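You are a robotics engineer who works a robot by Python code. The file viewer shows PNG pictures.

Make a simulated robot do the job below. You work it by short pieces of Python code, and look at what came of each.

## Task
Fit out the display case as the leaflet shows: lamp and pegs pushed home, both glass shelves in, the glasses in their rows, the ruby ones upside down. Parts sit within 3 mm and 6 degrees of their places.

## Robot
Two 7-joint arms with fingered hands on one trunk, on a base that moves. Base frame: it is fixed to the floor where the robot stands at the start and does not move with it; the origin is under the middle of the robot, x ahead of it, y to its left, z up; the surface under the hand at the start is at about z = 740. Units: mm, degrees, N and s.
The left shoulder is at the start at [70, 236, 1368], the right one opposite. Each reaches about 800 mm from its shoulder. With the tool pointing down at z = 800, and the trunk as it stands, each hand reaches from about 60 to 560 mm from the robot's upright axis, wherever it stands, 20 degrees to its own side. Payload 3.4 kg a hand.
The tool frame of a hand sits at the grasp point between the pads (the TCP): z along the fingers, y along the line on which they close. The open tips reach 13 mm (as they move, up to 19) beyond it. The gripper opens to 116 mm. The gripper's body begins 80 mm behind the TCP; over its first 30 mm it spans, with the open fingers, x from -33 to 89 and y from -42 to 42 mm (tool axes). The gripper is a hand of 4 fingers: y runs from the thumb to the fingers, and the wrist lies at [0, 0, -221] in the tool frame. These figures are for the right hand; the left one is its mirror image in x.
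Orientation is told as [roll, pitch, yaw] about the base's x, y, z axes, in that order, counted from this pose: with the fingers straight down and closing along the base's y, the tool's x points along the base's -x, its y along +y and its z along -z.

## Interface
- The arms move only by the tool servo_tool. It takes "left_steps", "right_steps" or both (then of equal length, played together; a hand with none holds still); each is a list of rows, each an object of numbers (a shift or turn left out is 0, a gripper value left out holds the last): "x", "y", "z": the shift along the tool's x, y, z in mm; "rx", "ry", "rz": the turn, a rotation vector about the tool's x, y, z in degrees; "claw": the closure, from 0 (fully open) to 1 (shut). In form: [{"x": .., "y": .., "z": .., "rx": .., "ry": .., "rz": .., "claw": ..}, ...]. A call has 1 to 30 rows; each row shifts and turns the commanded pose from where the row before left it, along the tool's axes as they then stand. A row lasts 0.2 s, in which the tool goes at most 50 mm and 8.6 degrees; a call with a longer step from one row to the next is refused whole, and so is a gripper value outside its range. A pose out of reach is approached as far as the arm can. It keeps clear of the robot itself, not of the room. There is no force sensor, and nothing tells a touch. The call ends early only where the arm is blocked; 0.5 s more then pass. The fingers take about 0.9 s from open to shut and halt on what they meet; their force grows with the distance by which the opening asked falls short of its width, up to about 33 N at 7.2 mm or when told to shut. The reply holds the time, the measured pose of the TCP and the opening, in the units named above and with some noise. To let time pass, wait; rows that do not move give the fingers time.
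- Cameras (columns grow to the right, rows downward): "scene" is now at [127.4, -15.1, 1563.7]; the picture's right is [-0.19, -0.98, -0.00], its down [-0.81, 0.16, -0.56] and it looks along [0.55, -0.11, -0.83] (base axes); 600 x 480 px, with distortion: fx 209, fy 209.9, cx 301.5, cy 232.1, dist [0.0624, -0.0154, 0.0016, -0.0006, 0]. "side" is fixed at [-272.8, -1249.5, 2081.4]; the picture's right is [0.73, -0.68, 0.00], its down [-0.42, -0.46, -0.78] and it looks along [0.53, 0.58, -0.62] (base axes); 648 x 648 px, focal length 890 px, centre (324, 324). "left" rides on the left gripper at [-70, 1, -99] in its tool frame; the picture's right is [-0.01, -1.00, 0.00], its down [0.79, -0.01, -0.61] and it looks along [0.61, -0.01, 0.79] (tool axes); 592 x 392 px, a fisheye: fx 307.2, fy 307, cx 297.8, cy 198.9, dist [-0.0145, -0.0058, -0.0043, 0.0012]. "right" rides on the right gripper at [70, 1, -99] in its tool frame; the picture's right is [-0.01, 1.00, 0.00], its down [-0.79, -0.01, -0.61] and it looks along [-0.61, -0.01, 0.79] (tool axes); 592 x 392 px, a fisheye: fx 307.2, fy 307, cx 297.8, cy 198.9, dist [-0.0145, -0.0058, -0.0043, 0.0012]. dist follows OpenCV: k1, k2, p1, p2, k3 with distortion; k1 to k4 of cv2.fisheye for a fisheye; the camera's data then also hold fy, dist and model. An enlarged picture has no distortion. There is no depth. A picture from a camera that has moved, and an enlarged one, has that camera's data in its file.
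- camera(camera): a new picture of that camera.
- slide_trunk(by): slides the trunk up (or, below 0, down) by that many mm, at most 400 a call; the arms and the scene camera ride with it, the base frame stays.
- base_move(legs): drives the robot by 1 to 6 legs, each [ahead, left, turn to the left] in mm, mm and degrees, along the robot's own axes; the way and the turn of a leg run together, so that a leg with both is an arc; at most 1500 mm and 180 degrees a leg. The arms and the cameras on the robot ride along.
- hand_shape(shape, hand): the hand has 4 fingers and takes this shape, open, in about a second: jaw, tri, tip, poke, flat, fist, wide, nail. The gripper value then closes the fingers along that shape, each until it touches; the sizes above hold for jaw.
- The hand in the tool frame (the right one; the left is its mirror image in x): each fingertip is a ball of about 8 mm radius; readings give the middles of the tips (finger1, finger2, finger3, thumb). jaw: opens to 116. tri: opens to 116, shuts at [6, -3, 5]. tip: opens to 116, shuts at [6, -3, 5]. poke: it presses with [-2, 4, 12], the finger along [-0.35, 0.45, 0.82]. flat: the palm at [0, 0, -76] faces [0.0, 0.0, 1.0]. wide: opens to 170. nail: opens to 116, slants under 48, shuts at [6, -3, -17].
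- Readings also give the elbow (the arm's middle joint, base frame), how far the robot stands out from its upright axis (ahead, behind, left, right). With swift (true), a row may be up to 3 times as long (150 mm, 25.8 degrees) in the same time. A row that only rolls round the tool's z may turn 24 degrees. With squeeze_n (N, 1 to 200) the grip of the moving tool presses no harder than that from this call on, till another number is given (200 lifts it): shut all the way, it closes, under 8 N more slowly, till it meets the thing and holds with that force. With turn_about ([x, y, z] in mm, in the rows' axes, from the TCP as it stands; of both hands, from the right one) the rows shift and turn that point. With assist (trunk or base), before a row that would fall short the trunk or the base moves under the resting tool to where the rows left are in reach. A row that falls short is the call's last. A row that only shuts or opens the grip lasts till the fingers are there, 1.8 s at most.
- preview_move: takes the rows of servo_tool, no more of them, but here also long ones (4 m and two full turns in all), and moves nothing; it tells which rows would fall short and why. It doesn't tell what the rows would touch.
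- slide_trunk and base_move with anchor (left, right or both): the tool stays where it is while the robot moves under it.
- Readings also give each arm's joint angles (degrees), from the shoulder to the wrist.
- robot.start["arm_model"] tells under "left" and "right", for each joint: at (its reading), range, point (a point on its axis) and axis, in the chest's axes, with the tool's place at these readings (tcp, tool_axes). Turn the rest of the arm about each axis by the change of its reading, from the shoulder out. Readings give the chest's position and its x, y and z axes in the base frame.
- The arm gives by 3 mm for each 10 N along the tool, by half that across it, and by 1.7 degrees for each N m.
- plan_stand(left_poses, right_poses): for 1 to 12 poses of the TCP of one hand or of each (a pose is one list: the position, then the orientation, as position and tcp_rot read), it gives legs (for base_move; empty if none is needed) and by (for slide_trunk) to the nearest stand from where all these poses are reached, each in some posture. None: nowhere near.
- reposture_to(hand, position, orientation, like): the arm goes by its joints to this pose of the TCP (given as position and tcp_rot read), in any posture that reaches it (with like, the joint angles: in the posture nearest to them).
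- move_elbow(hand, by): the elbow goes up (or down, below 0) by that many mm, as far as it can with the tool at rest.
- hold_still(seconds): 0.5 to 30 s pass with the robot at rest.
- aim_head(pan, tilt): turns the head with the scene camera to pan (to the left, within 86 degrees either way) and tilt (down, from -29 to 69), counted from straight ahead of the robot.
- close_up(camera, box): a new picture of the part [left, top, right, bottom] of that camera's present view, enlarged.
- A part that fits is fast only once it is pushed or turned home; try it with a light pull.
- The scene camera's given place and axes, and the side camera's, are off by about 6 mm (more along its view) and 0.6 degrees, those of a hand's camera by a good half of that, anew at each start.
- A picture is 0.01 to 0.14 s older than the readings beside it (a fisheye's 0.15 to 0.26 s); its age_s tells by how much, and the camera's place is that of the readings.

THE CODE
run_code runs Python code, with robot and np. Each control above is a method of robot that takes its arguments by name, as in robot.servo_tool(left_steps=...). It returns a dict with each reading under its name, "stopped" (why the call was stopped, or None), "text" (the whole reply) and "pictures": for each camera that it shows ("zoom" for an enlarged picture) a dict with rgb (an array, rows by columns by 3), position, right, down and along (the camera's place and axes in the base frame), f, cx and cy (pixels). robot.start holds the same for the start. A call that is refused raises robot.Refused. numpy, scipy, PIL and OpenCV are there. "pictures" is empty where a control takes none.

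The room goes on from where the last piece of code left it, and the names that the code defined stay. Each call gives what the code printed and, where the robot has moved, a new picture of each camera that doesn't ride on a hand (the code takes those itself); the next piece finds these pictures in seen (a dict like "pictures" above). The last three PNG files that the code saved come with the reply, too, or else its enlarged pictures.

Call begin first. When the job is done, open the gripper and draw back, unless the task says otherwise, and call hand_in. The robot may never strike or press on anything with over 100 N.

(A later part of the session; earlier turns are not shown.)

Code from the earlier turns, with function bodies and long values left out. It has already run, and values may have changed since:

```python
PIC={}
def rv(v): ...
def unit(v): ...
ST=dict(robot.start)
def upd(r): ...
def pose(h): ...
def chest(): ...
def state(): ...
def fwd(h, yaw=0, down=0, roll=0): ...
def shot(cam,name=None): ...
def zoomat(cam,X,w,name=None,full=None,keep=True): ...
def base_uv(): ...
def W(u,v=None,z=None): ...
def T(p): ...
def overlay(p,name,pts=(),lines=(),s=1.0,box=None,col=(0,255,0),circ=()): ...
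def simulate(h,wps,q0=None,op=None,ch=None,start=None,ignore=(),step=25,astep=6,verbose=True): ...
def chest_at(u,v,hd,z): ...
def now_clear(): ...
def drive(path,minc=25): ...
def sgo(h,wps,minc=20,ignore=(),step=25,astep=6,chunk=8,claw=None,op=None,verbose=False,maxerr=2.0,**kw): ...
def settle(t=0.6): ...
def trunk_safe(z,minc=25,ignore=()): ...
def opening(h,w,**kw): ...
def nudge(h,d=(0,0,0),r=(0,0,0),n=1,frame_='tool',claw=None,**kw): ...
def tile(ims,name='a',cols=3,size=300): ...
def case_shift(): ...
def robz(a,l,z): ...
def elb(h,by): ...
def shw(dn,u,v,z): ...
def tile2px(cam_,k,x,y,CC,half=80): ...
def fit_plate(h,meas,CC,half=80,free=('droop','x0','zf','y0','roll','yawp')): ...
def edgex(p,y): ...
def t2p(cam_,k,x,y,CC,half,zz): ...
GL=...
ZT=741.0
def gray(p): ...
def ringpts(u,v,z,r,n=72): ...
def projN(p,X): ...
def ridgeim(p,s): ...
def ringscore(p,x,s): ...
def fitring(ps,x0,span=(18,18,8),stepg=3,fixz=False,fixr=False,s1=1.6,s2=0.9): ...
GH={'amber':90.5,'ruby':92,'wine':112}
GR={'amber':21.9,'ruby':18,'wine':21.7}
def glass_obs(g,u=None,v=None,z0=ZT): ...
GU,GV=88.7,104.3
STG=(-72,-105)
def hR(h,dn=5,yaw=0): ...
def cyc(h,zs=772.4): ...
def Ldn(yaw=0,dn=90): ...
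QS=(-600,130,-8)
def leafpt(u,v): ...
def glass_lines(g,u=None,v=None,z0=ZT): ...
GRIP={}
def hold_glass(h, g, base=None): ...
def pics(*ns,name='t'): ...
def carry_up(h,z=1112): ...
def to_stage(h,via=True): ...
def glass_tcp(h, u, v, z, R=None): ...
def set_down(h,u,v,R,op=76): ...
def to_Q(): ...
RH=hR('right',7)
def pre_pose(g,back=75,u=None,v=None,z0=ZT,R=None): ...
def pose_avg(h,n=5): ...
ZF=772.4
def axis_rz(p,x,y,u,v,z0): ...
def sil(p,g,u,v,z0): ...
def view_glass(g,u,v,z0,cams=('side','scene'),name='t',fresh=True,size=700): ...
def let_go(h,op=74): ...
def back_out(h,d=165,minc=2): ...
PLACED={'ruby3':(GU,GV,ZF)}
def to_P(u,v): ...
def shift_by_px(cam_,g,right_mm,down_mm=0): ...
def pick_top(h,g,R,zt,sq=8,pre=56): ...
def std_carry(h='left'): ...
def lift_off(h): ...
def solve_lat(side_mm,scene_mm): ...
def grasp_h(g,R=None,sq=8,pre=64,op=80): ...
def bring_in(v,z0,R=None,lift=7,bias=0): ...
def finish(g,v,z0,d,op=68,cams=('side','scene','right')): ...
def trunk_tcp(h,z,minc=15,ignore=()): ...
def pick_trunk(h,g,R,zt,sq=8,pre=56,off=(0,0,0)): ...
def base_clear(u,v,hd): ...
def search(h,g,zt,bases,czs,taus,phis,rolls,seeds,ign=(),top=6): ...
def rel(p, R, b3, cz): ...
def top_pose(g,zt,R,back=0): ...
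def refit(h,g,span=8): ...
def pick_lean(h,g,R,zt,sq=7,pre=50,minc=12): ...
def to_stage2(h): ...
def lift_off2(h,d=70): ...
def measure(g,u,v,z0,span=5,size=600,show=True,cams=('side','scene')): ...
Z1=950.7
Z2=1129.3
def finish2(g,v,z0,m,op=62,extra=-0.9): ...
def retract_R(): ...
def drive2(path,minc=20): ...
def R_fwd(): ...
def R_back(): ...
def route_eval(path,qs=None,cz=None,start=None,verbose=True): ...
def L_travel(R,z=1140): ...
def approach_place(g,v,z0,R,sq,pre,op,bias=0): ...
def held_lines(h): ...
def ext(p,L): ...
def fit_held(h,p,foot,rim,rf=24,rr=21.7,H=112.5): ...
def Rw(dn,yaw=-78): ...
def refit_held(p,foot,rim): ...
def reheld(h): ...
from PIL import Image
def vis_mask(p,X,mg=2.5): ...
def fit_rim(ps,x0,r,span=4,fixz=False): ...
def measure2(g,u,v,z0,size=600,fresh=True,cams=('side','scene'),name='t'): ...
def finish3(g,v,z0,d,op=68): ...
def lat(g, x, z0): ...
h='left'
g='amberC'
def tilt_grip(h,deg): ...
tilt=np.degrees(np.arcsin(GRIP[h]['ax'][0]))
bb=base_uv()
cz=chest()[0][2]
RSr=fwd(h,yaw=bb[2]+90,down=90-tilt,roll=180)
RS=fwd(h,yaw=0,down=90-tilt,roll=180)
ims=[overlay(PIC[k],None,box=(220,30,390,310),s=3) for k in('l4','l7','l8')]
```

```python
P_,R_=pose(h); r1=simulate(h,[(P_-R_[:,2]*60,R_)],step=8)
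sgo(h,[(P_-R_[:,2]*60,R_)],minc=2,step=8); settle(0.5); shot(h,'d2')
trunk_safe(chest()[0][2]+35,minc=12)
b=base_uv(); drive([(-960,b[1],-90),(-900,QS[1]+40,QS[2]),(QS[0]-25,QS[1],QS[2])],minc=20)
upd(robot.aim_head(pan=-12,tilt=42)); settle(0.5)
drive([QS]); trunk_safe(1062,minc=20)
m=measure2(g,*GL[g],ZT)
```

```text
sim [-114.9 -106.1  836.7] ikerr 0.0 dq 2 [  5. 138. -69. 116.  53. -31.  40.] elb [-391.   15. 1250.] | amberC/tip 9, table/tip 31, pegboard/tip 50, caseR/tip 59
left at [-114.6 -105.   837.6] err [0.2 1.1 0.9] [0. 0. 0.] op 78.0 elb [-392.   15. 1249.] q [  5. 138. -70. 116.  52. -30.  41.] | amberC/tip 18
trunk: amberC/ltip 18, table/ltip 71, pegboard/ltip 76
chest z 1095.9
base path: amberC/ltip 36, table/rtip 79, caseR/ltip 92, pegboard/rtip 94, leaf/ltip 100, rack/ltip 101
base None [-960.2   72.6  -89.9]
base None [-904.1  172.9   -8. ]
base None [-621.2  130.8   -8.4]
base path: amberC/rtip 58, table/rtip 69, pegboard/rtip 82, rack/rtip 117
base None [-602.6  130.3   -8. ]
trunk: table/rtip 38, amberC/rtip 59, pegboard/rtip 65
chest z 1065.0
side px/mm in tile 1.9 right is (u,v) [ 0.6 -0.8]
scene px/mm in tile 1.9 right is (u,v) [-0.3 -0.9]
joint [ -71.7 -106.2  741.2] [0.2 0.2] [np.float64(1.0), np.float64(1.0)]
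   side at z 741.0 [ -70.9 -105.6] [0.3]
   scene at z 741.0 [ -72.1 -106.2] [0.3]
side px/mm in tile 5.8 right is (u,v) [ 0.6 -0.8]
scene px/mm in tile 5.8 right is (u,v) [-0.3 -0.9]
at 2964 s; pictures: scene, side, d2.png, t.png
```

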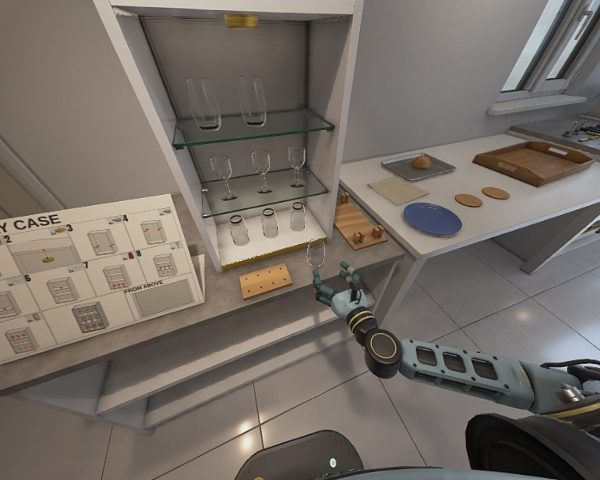

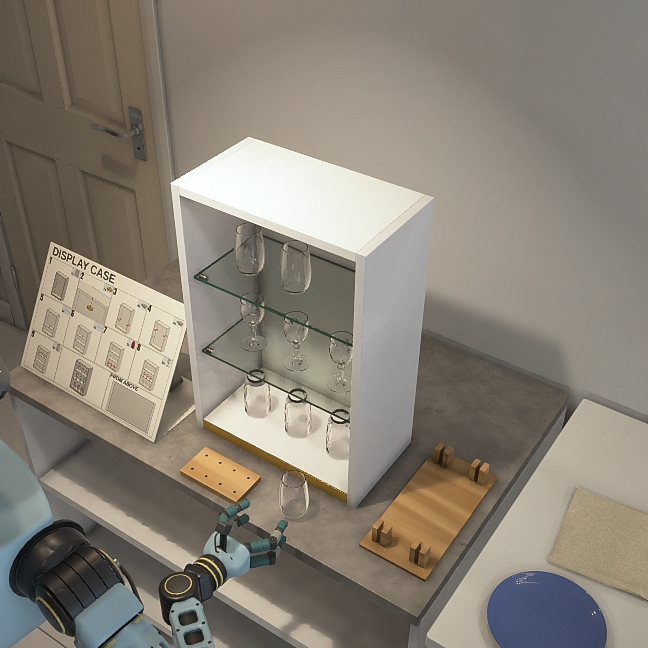

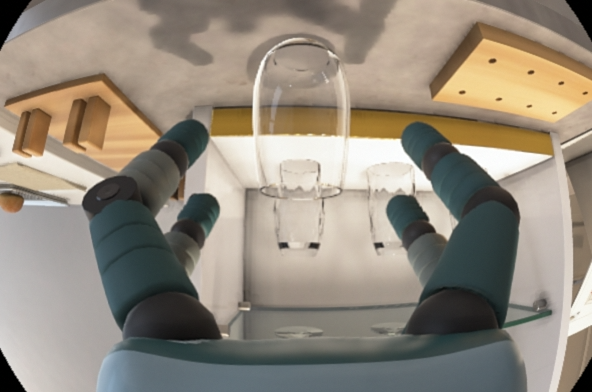

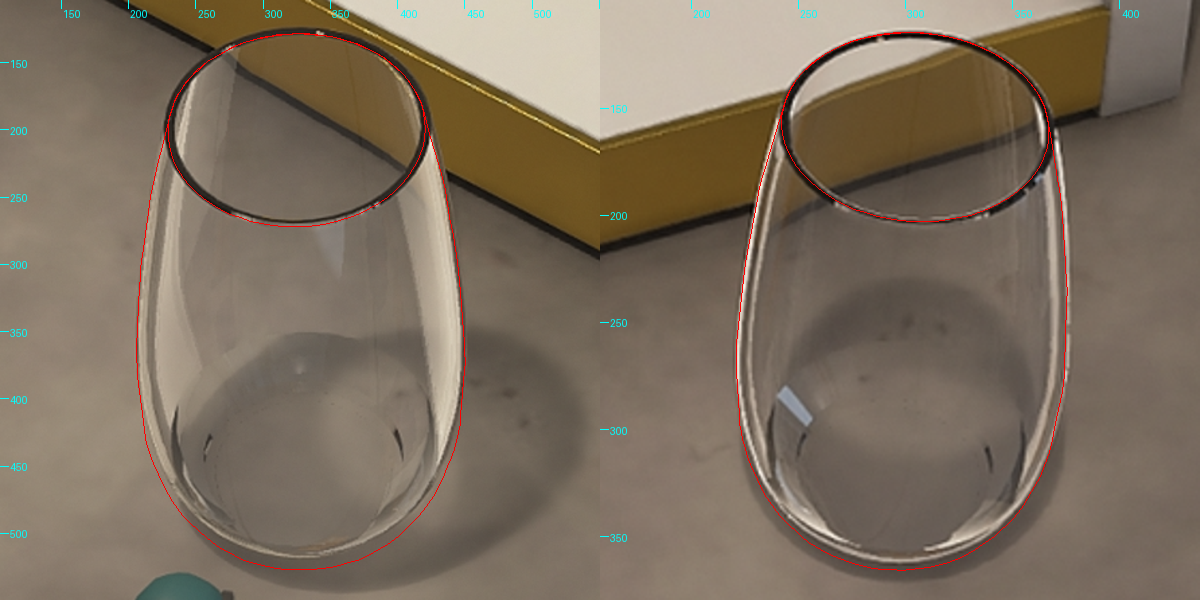

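```python
GL[g]=[float(m[0]),float(m[1])]; glass_obs(g); h='right'
grasp_h(g,R=RH,sq=8,pre=64,op=80)
b=bring_in(-GV,Z2,R=RH,lift=8,bias=5)
pics('r2','r3','r4',name='t0'); m=measure2(g,*b); ml=lat(g,m,m[2])
```

```text
right at [-145.6 -105.3  787.8] err [-0.4  0.9  0.4] [ 0.2 -0.2  0.1] op 77.5 elb [-564. -330.  891.] q [  6.  55. -55. 124. 125.  51.   8.] | table/tip 18, amberC/tip 43, pegboard/tip 47
right at [ -75.8 -107.4  786.1] err [-0.6 -1.2 -1.3] [-0.2  0.1  0.1] op 77.5 elb [-522. -302.  873.] q [ 16.  46. -54. 113. 133.  44.   2.] | table/dist 16, pegboard/knuckle 36
[ -75.6 -107.5  786.1] [[18.9, 31.2, 3.5], [-19.6, 32.7, 3.8], [-18.8, -33.6, 3.5], [18.4, -30.3, 3.6]] 47.1
{'g': 'amberC', 'b': array([-44.3,  -0.7,   9.4]), 'ax': array([ 1. ,  0. , -0.1])}
right at [ -75.6 -106.4  800.4] err [0.  1.1 0.3] [-0.3  0.2  0.1] op 47.1 elb [-522. -312.  874.] q [ 16.  47. -53. 115. 136.  45.  -0.] | table/HELD 13, caseF/HELD 44, pegboard/knuckle 46
right at [ -75.5 -107.1  829.6] err [ 0.1 -0.4  0.1] [ 0.  0. -0.] op 47.1 elb [-520. -313.  887.] q [ 18.  49. -52. 120. 142.  47.  -5.] | table/HELD 42, caseF/HELD 46
trunk: table/rHELD 42, caseF/rHELD 46, shelf2/rHELD 59, shelf1/rHELD 59
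chest z 1418.7
right at [  84.9 -105.5 1182.2] err [ 0.1 -0.7 -0.2] [-0.1  0.1  0.2] op 47.0 elb [-407. -245. 1237.] q [ 40.  28. -54.  81. 149.  32. -10.] | shelf2/HELD 8, caseR/knuckle 12, caseT/cam 21
model base [  88.4 -105.1 1137.3]
side px/mm in tile 1.8 right is (u,v) [ 0.6 -0.8]
scene px/mm in tile 1.8 right is (u,v) [-0.3 -0.9]
joint [  88.4 -106.2 1135.7] [0.1 0.1] [np.float64(0.51), np.float64(0.83)]
   side at z 1137.3 [  85.8 -107.4] [0.2]
   scene at z 1137.3 [  87.5 -105.8] [0.2]
side px/mm in tile 5.5 right is (u,v) [ 0.6 -0.8]
scene px/mm in tile 5.5 right is (u,v) [-0.3 -0.9]
sideways solution [  88. -106.]
at 2984 s; pictures: scene, side, r4.png, t0.png, t.png
```

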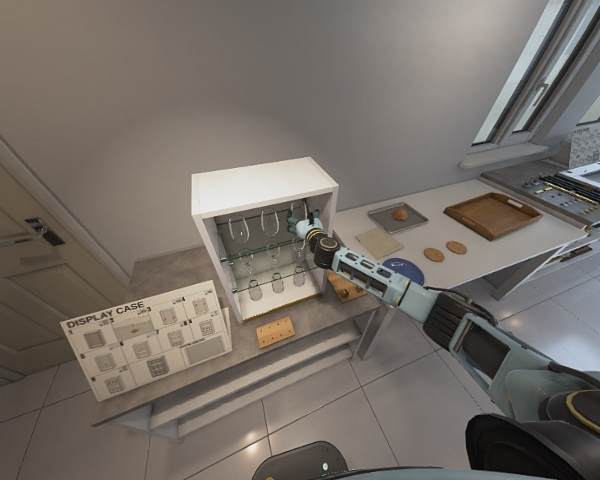

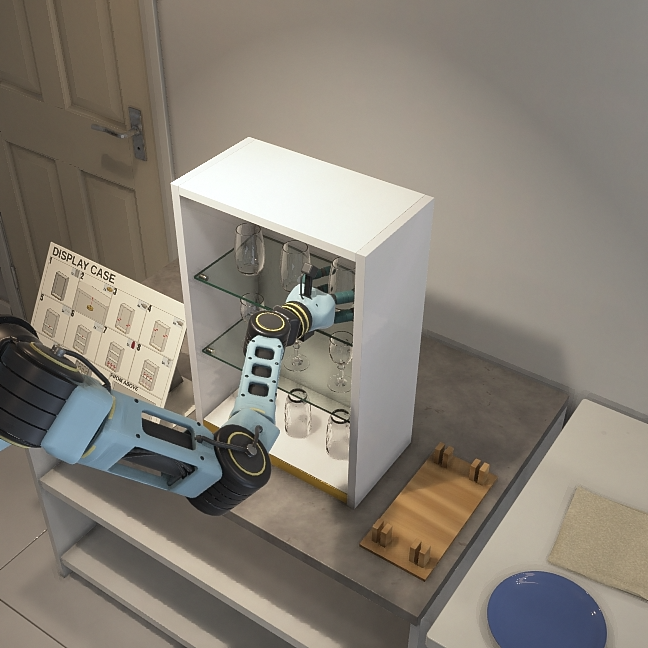

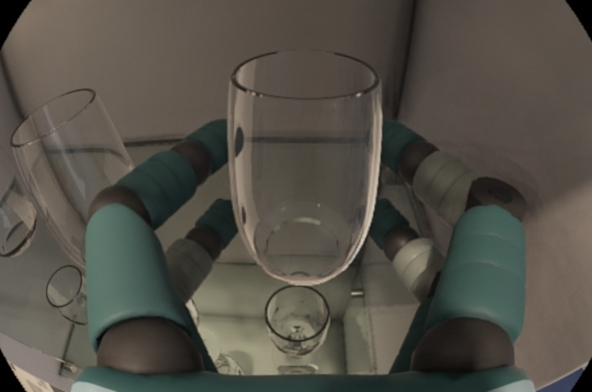

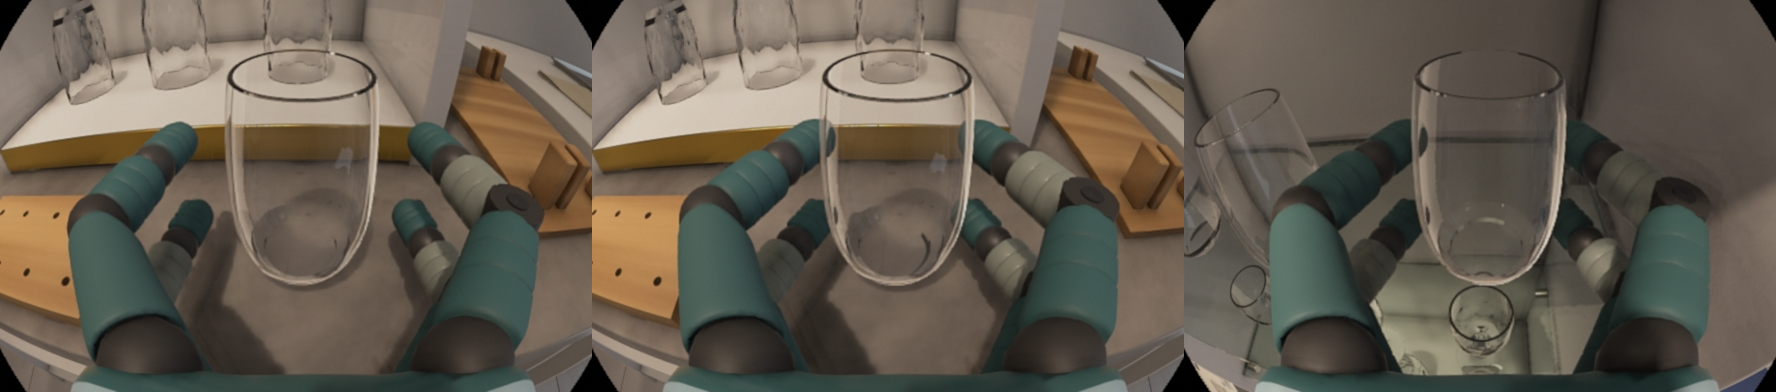

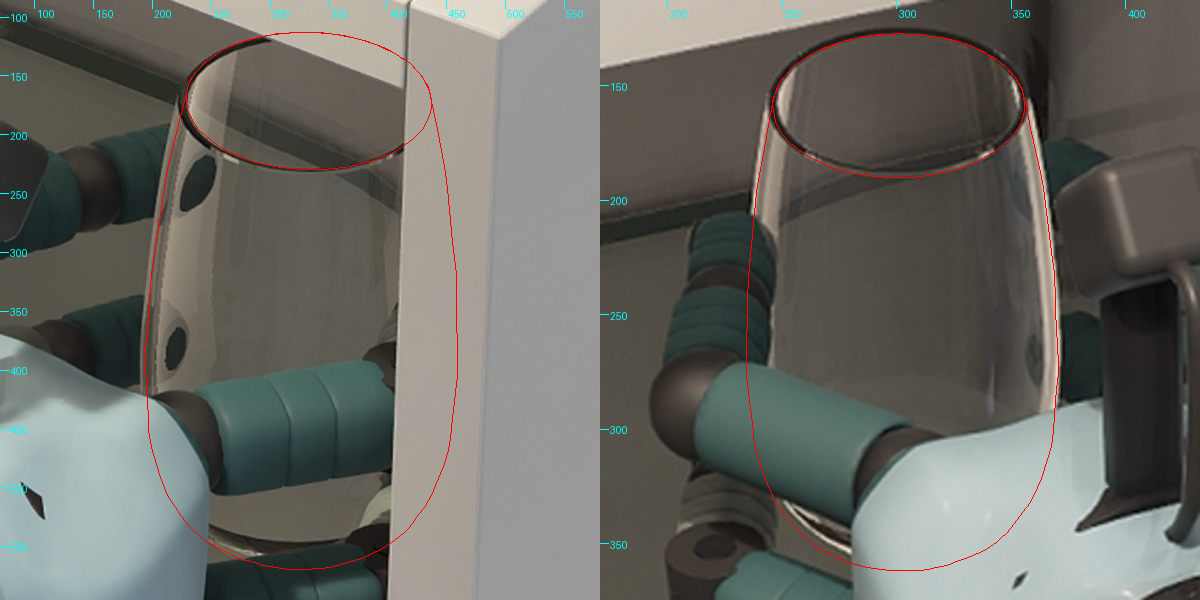

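```python
print(nudge(h,(GU-ml[0],-GV-ml[1],Z2+1.2-m[2]),frame_='case',n=3)); settle(0.5)
P_,R_=pose(h); print('model',T(P_+R_@GRIP[h]['b']))
m=measure2(g,GU,-GV,Z2+1.5,size=450); ml=lat(g,m,m[2])
```

```text
[ 0.8  1.3 -4.3]
model [  89.1 -103.9 1132.9]
side px/mm in tile 1.8 right is (u,v) [ 0.6 -0.8]
scene px/mm in tile 1.8 right is (u,v) [-0.3 -0.9]
joint [  90.  -104.2 1130.5] [0.1 0.1] [np.float64(0.59), np.float64(1.0)]
   side at z 1130.8 [  88.8 -104.4] [0.2]
   scene at z 1130.8 [  90.7 -104.4] [0.2]
side px/mm in tile 4.1 right is (u,v) [ 0.6 -0.8]
scene px/mm in tile 4.1 right is (u,v) [-0.3 -0.9]
sideways solution [  89.4 -104. ]
at 2985 s; pictures: scene, side, t.png
```

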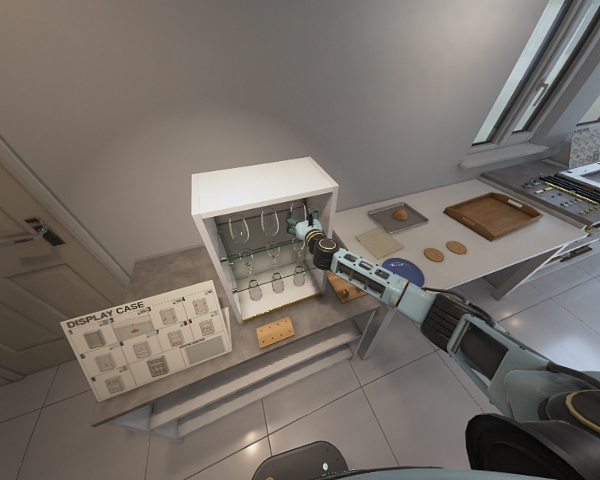

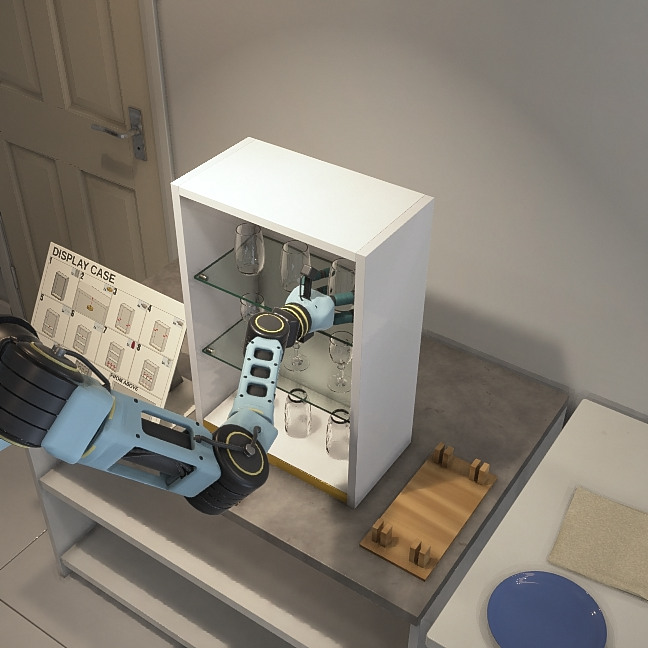

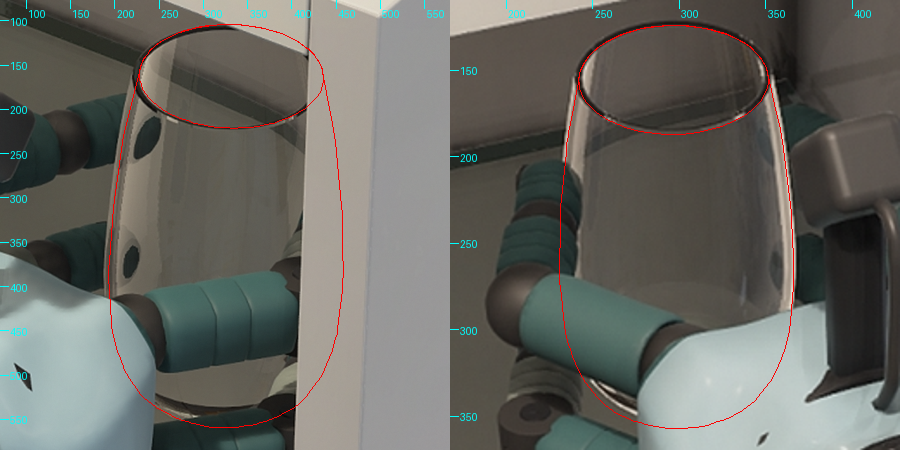

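```python
m=finish3(g,-GV,Z2,(-0.6,-0.2,-2.3),op=68); ml=lat(g,m,Z2)
```

```text
[ 0.4  0.8 -2.1]
left 
right caseR/knuckle 12, shelf2/dist 17, amberA/dist 18, pegRfu/knuckle 26
right at [ -81.4 -103.4 1182.1] err [-1.  -1.   1.6] [ 0.   0.  -0.1] op 66.9 elb [-521. -316. 1235.] q [ 18.  49. -52. 120. 141.  48.  -5.] | 
right at [-168.6 -104.2 1155.6] err [ 1.4  0.8 -0.8] [-0.1 -0.3 -0. ] op 66.9 elb [-577. -336. 1256.] q [  2.  58. -54. 130. 124.  53.   7.] | 
side px/mm in tile 1.8 right is (u,v) [ 0.6 -0.8]
scene px/mm in tile 1.8 right is (u,v) [-0.3 -0.9]
joint [  88.5 -104.5 1128.6] [0.1 0.1] [np.float64(0.6), np.float64(1.0)]
   side at z 1129.3 [  86.7 -105. ] [0.2]
   scene at z 1129.3 [  88.9 -104.4] [0.2]
side px/mm in tile 5.5 right is (u,v) [ 0.6 -0.8]
scene px/mm in tile 5.5 right is (u,v) [-0.3 -0.9]
off [-0.2 -0.2 -0.7]
sideways solution [  88.  -104.1]
at 2996 s; pictures: scene, side, r7.png, t0.png, t.png
```

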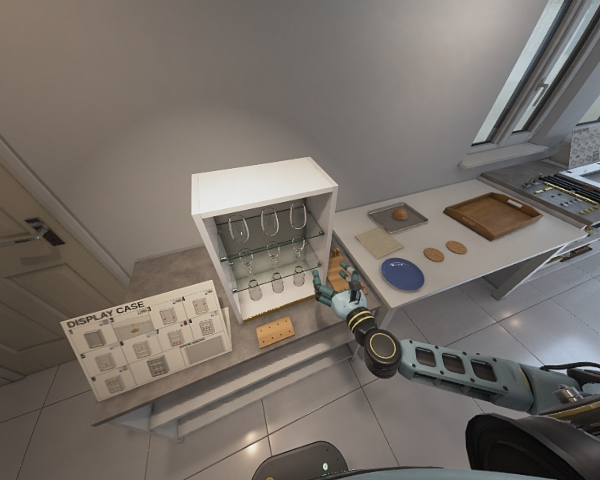

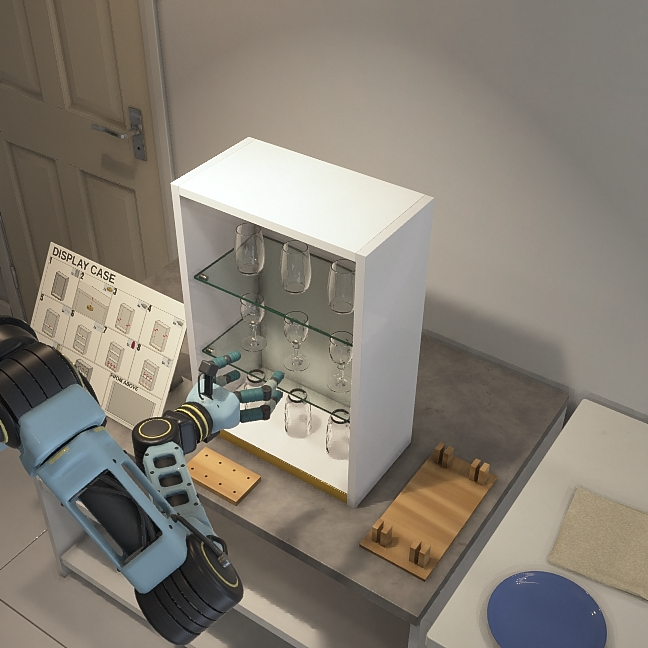

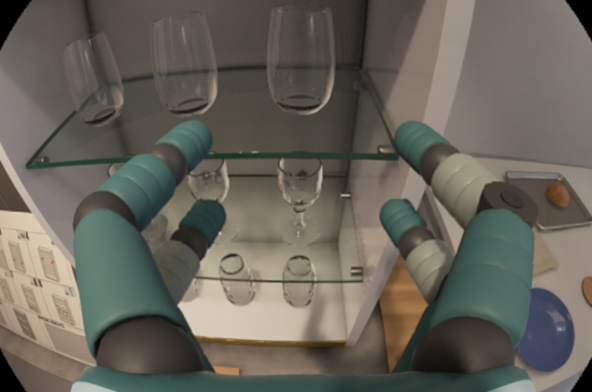

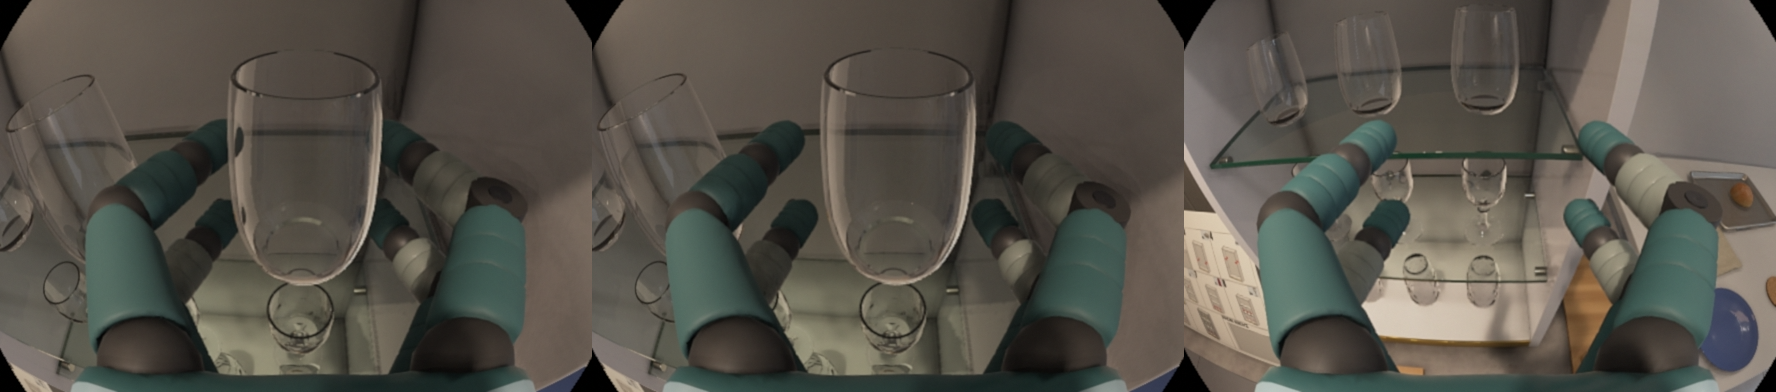

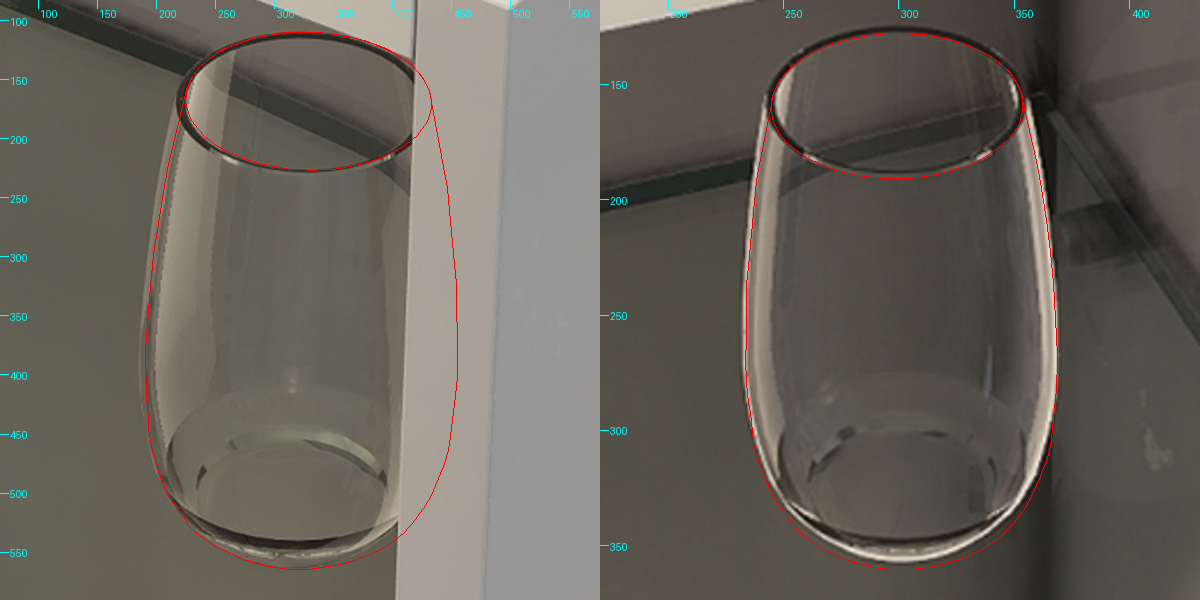

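```python
drive([(-700,140,-8)],minc=20)
trunk_safe(1300,minc=25); upd(robot.aim_head(pan=-3,tilt=36)); settle(1)
try: print('case shift',case_shift())
except Exception as e: print('case_shift',e)
print(PLACED)
rows=[('amber',Z2),('wine',Z1),('ruby',ZF)]; ims=[]; FIN={}
for kind,z0 in rows:
    for v in (GV,0,-GV):
        gg=kind+'1'; view_glass(gg,GU,v,z0,size=200)
        if kind!='ruby':
            x,sc,vis=fit_rim([PIC['zside'],PIC['zscene']],[GU,v,z0+GH[kind]],GR[kind]); mm=x-[0,0,GH[kind]]; r=lat(gg,mm,z0); FIN[(kind,v)]=r-[GU,v]
            print(kind,v,'off',(r-[GU,v]).round(1),'joint',(mm-[GU,v,z0]).round(1))
        for c_ in('side','scene'):
            a=PIC['z'+c_]; S=sil(a,gg,GU,v,z0); uv=projN(a,S); c0=(uv.min(0)+uv.max(0))/2; hw=int(np.ptp(uv,axis=0).max()*0.56)
            L=[S] if kind!='wine' else [glass_lines(gg,GU,v,z0)[0]]
            if kind!='ruby': L+=[glass_lines(gg,GU,v,z0)[-1]]
            ims.append(overlay(a,None,lines=L,box=(int(c0[0])-hw,int(c0[1])-hw,int(c0[0])+hw,int(c0[1])+hw),s=330/2/hw,col=(255,0,0)))
tile(ims,'t',6,330)
```

```text
base path: 
base None [-701.8  137.9   -8.1]
trunk: 
chest z 1300.5
case shift [(0, 0, 1.0), (0, 0, 0.99), (0, 0, 0.93), (0, 0, 1.0)]
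{'ruby3': (88.7, 104.3, 772.4), 'ruby1': (88.7, 0, 772.4), 'ruby2': (88.7, -104.3, 772.4), 'wine2': (np.float64(88.94832306708598), np.float64(104.17500921545788), np.float64(949.6743362341595)), 'wine1': (np.float64(89.17420209801645), np.float64(0.18733264014389384), np.float64(949.6848020158222)), 'wine3': (np.float64(87.59300742083735), np.float64(-103.66077271875407), np.float64(949.545761562164)), 'amberB': (np.float64(90.16815397373296), np.float64(104.00840049519304), np.float64(1128.5740556217697)), 'amberA': (np.float64(89.39544770857339), np.float64(-0.46472976877715394), np.float64(1128.5994267277765)), 'amberC': (np.float64(88.54800367732722), np.float64(-104.4666907417553), np.float64(1128.5575797982535))}
side px/mm in tile 1.8 right is (u,v) [ 0.6 -0.8]
scene px/mm in tile 1.8 right is (u,v) [-0.2 -1. ]
sideways solution [ 89.1 104.6]
amber 104.3 off [0.4 0.3] joint [ 0.2 -0.  -0.9]
side px/mm in tile 1.8 right is (u,v) [ 0.6 -0.8]
scene px/mm in tile 1.8 right is (u,v) [-0.2 -1. ]
sideways solution [89.7  0.1]
amber 0 off [1.  0.1] joint [ 0.7 -0.2 -0.9]
side px/mm in tile 1.8 right is (u,v) [ 0.6 -0.8]
scene px/mm in tile 1.8 right is (u,v) [-0.2 -1. ]
sideways solution [  88.5 -103.8]
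amber -104.3 off [-0.2  0.5] joint [-0.6  0.3 -0.9]
side px/mm in tile 1.5 right is (u,v) [ 0.6 -0.8]
scene px/mm in tile 1.5 right is (u,v) [-0.2 -1. ]
sideways solution [ 89.5 105.1]
wine 104.3 off [0.8 0.8] joint [ 1.   0.7 -1.7]
side px/mm in tile 1.5 right is (u,v) [ 0.6 -0.8]
scene px/mm in tile 1.5 right is (u,v) [-0.2 -1. ]
sideways solution [90.3  1.1]
wine 0 off [1.6 1.1] joint [ 1.6  0.9 -1.9]
side px/mm in tile 1.5 right is (u,v) [ 0.6 -0.8]
scene px/mm in tile 1.5 right is (u,v) [-0.2 -1. ]
sideways solution [  88.4 -103.2]
wine -104.3 off [-0.3  1.1] joint [-0.5  1.  -1.7]
side px/mm in tile 1.8 right is (u,v) [ 0.6 -0.8]
scene px/mm in tile 1.8 right is (u,v) [-0.2 -1. ]
side px/mm in tile 1.8 right is (u,v) [ 0.6 -0.8]
scene px/mm in tile 1.8 right is (u,v) [-0.2 -1. ]
side px/mm in tile 1.8 right is (u,v) [ 0.6 -0.8]
scene px/mm in tile 1.8 right is (u,v) [-0.2 -1. ]
at 3002 s; pictures: scene, side, t.png
```

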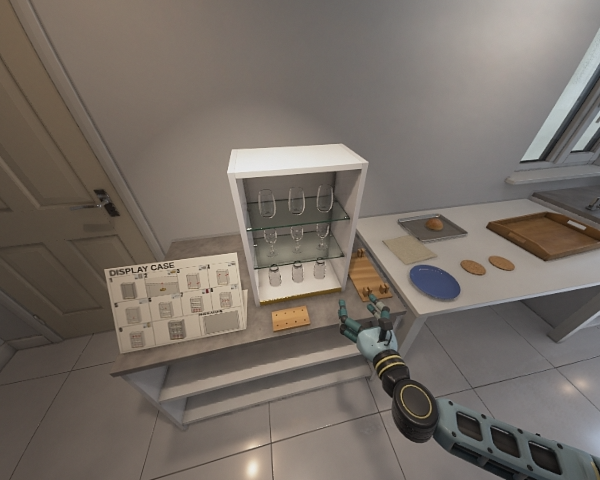

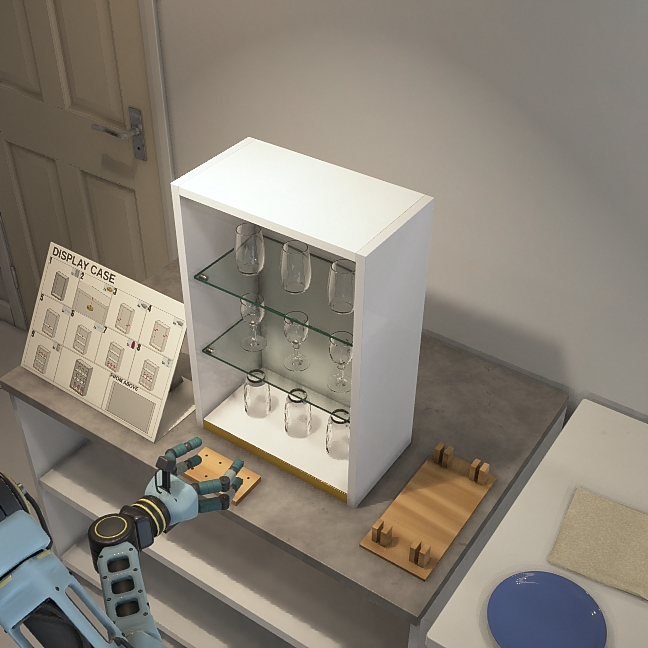

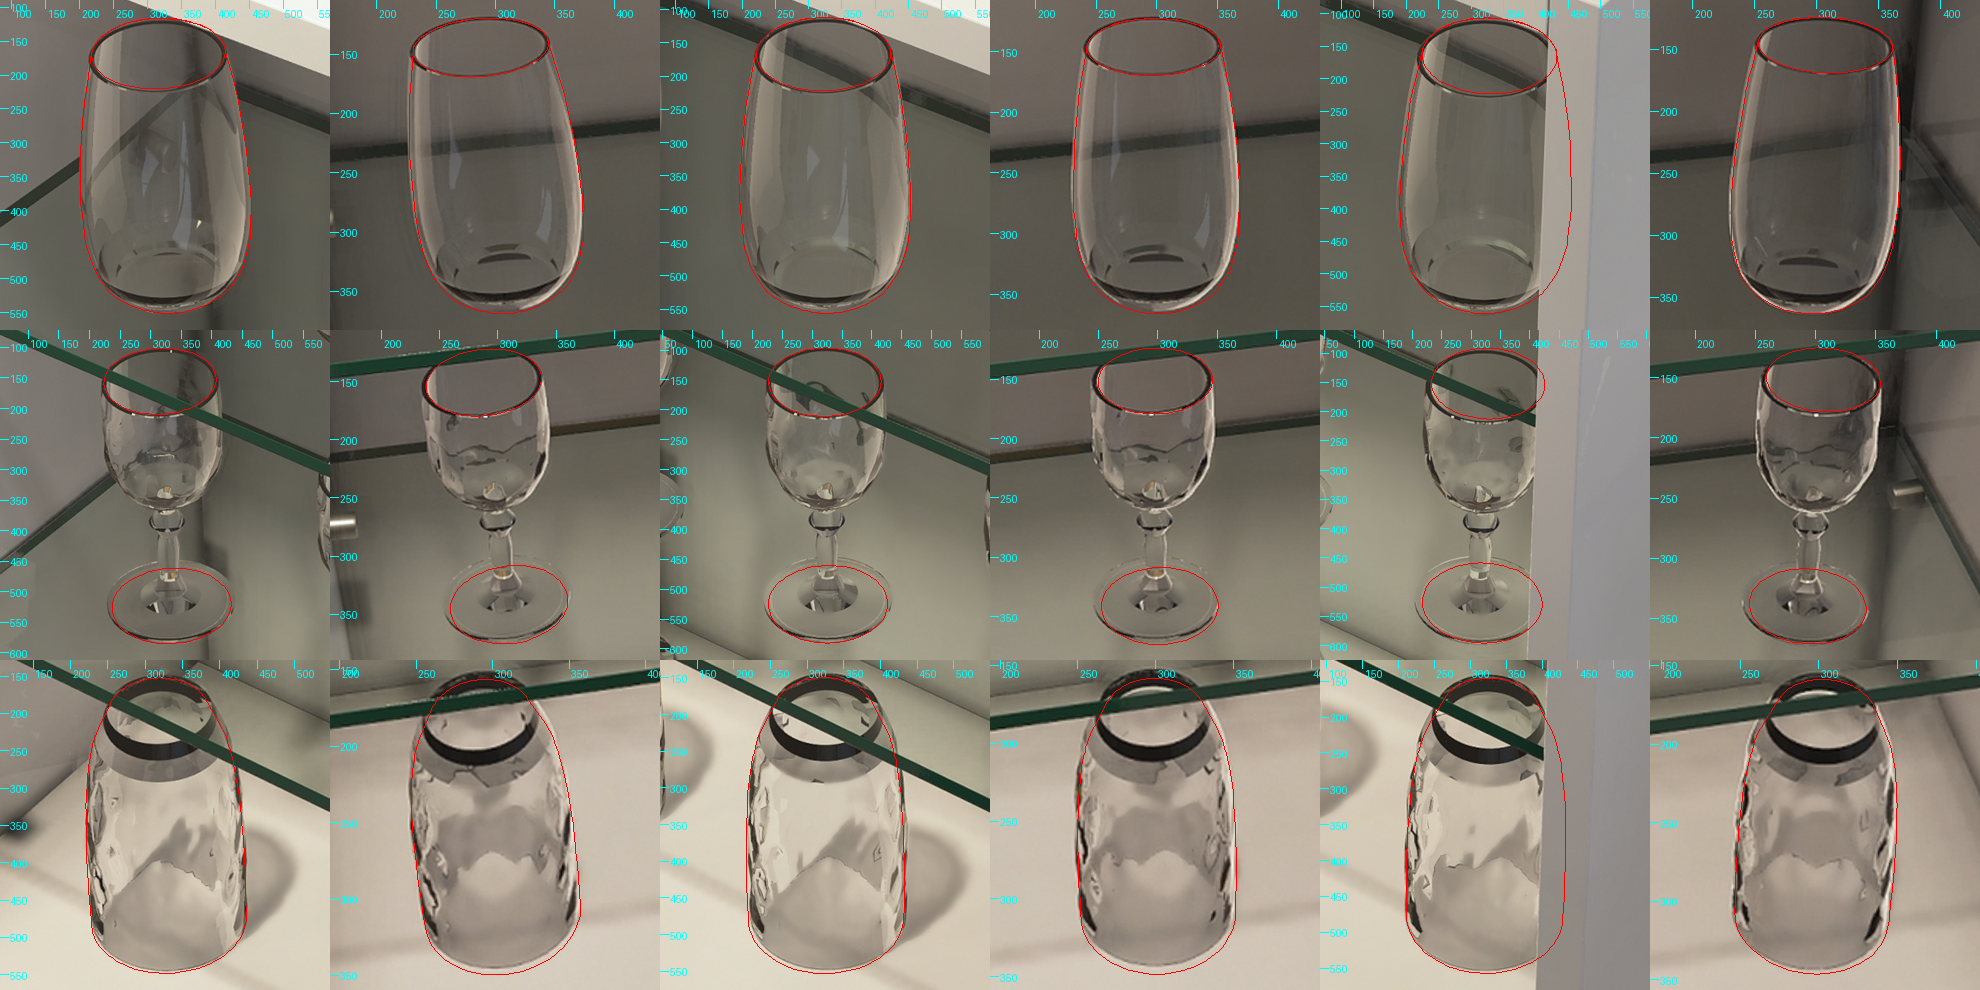

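```python
trunk_safe(1075,minc=25); upd(robot.aim_head(pan=-3,tilt=18)); settle(0.5)
opening('right',110); opening('left',110); now_clear()
def zm(c_,P,w):
    a=zoomat(c_,P,w,None); return Image.fromarray(a['rgb']).resize((480,480),Image.LANCZOS)
ims=[zm('scene',W(88,0,1297),45)]
for z in (Z2-8,Z1-8):
    for v in (172,-172):
        ims.append(zm('scene',W(100,v,z),45))
ims.append(zm('scene',W(88,0,1040),170))
sheet=Image.new('RGB',(1440,960))
for i,im in enumerate(ims): sheet.paste(im,((i%3)*480,(i//3)*480))
sheet.save('fin1.png')
a=robot.close_up(camera='side',box=[160,130,450,520])['pictures']['zoom']; Image.fromarray(a['rgb']).resize((870,1170),Image.LANCZOS).save('fin2.png')
state()
```

```text
trunk: 
chest z 1076.3
left 
right table/tip 123, pegboard/tip 135, rack/tip 195
t 3009.7; robot x, y, heading [-197.1, -290.1, 4.5]; chest position [-194.8, -287.2, 1076.3]; trunk travel left (down, up) [-581.0, 359.0]; stands out [490.0, 263.0, 747.0, 524.0]; head pan, tilt [-3.0, 18.0]; 
left [-70.3, 440.5, 850.5] [0.1, 42.4, -85.1] 109.7 jaw elbow [-163.6, 150.8, 1263.9] [4.8, 138.7, -70.3, 116.0, 52.5, -29.8, 41.0]
right [280.1, -421.1, 810.9] [1.0, 83.3, -166.3] 109.6 jaw elbow [-69.3, -732.5, 909.2] [2.1, 57.4, -53.6, 129.4, 123.7, 53.1, 6.9]
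at 3010 s; pictures: scene, side, fin1.png, fin2.png
```

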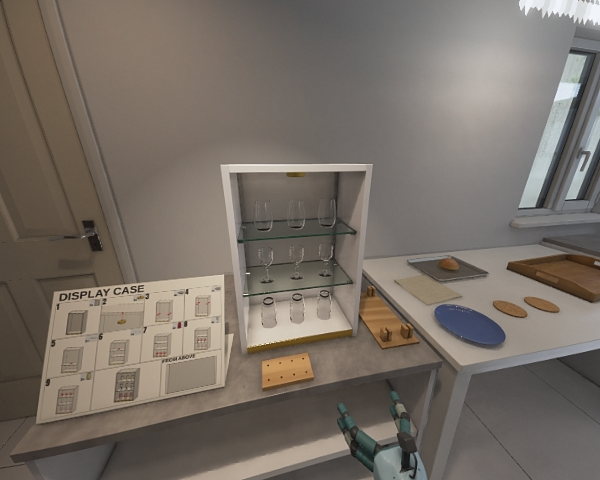

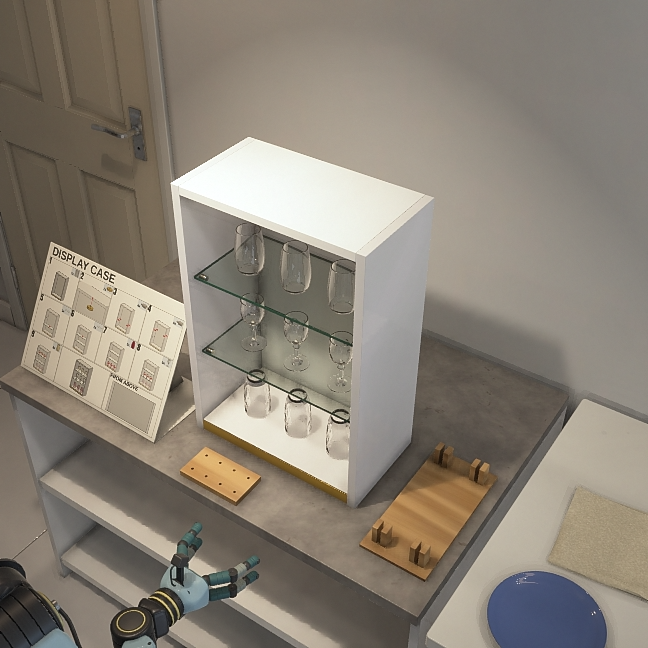

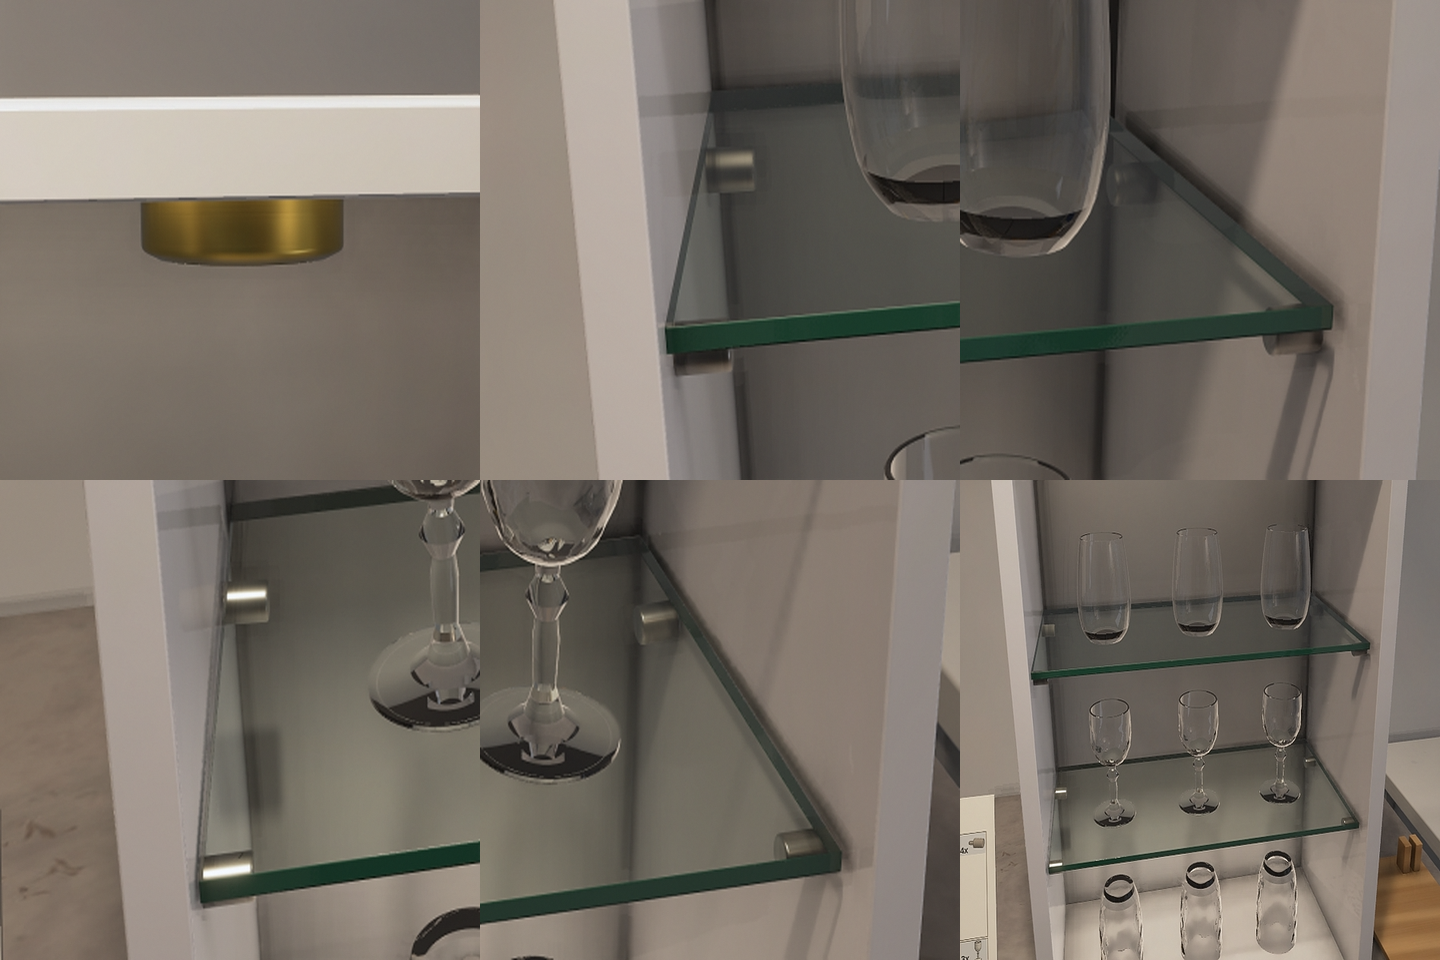

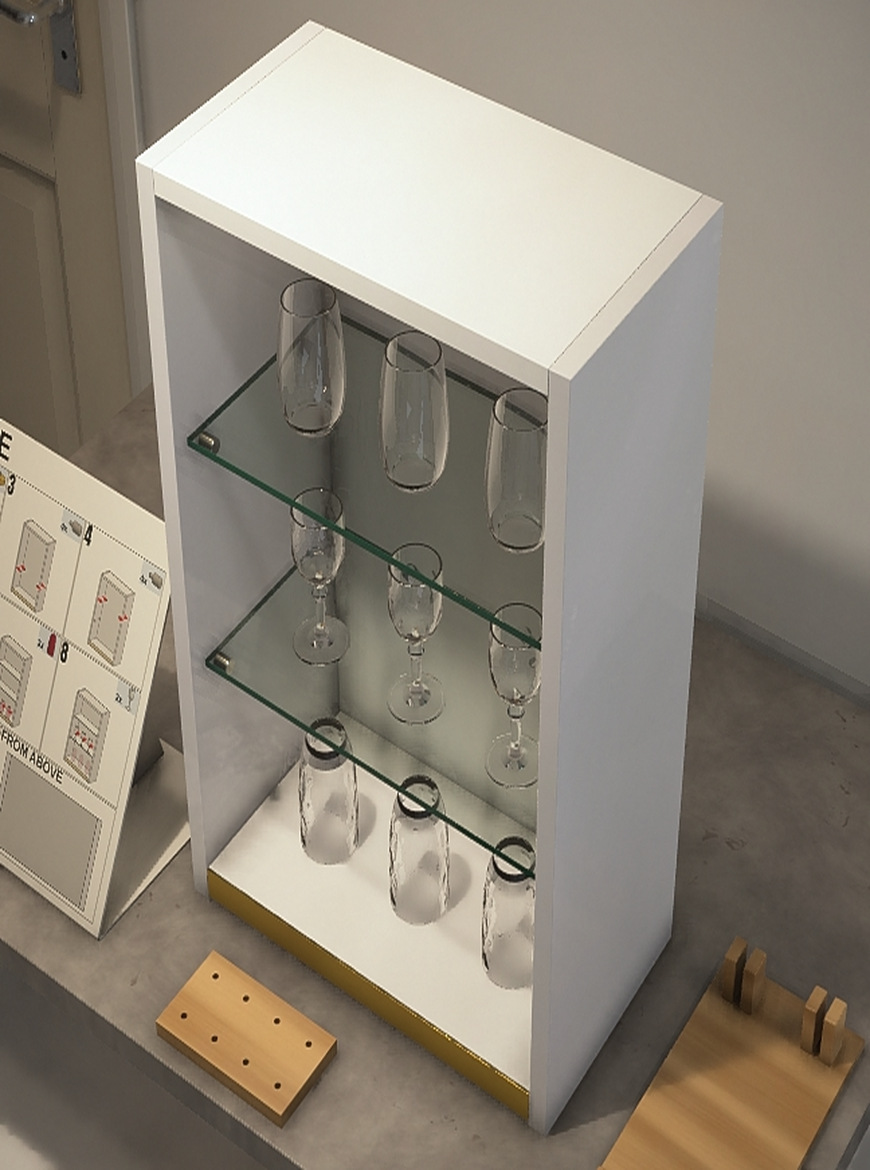

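Request:
hand_in()

```text
Handed in.
```

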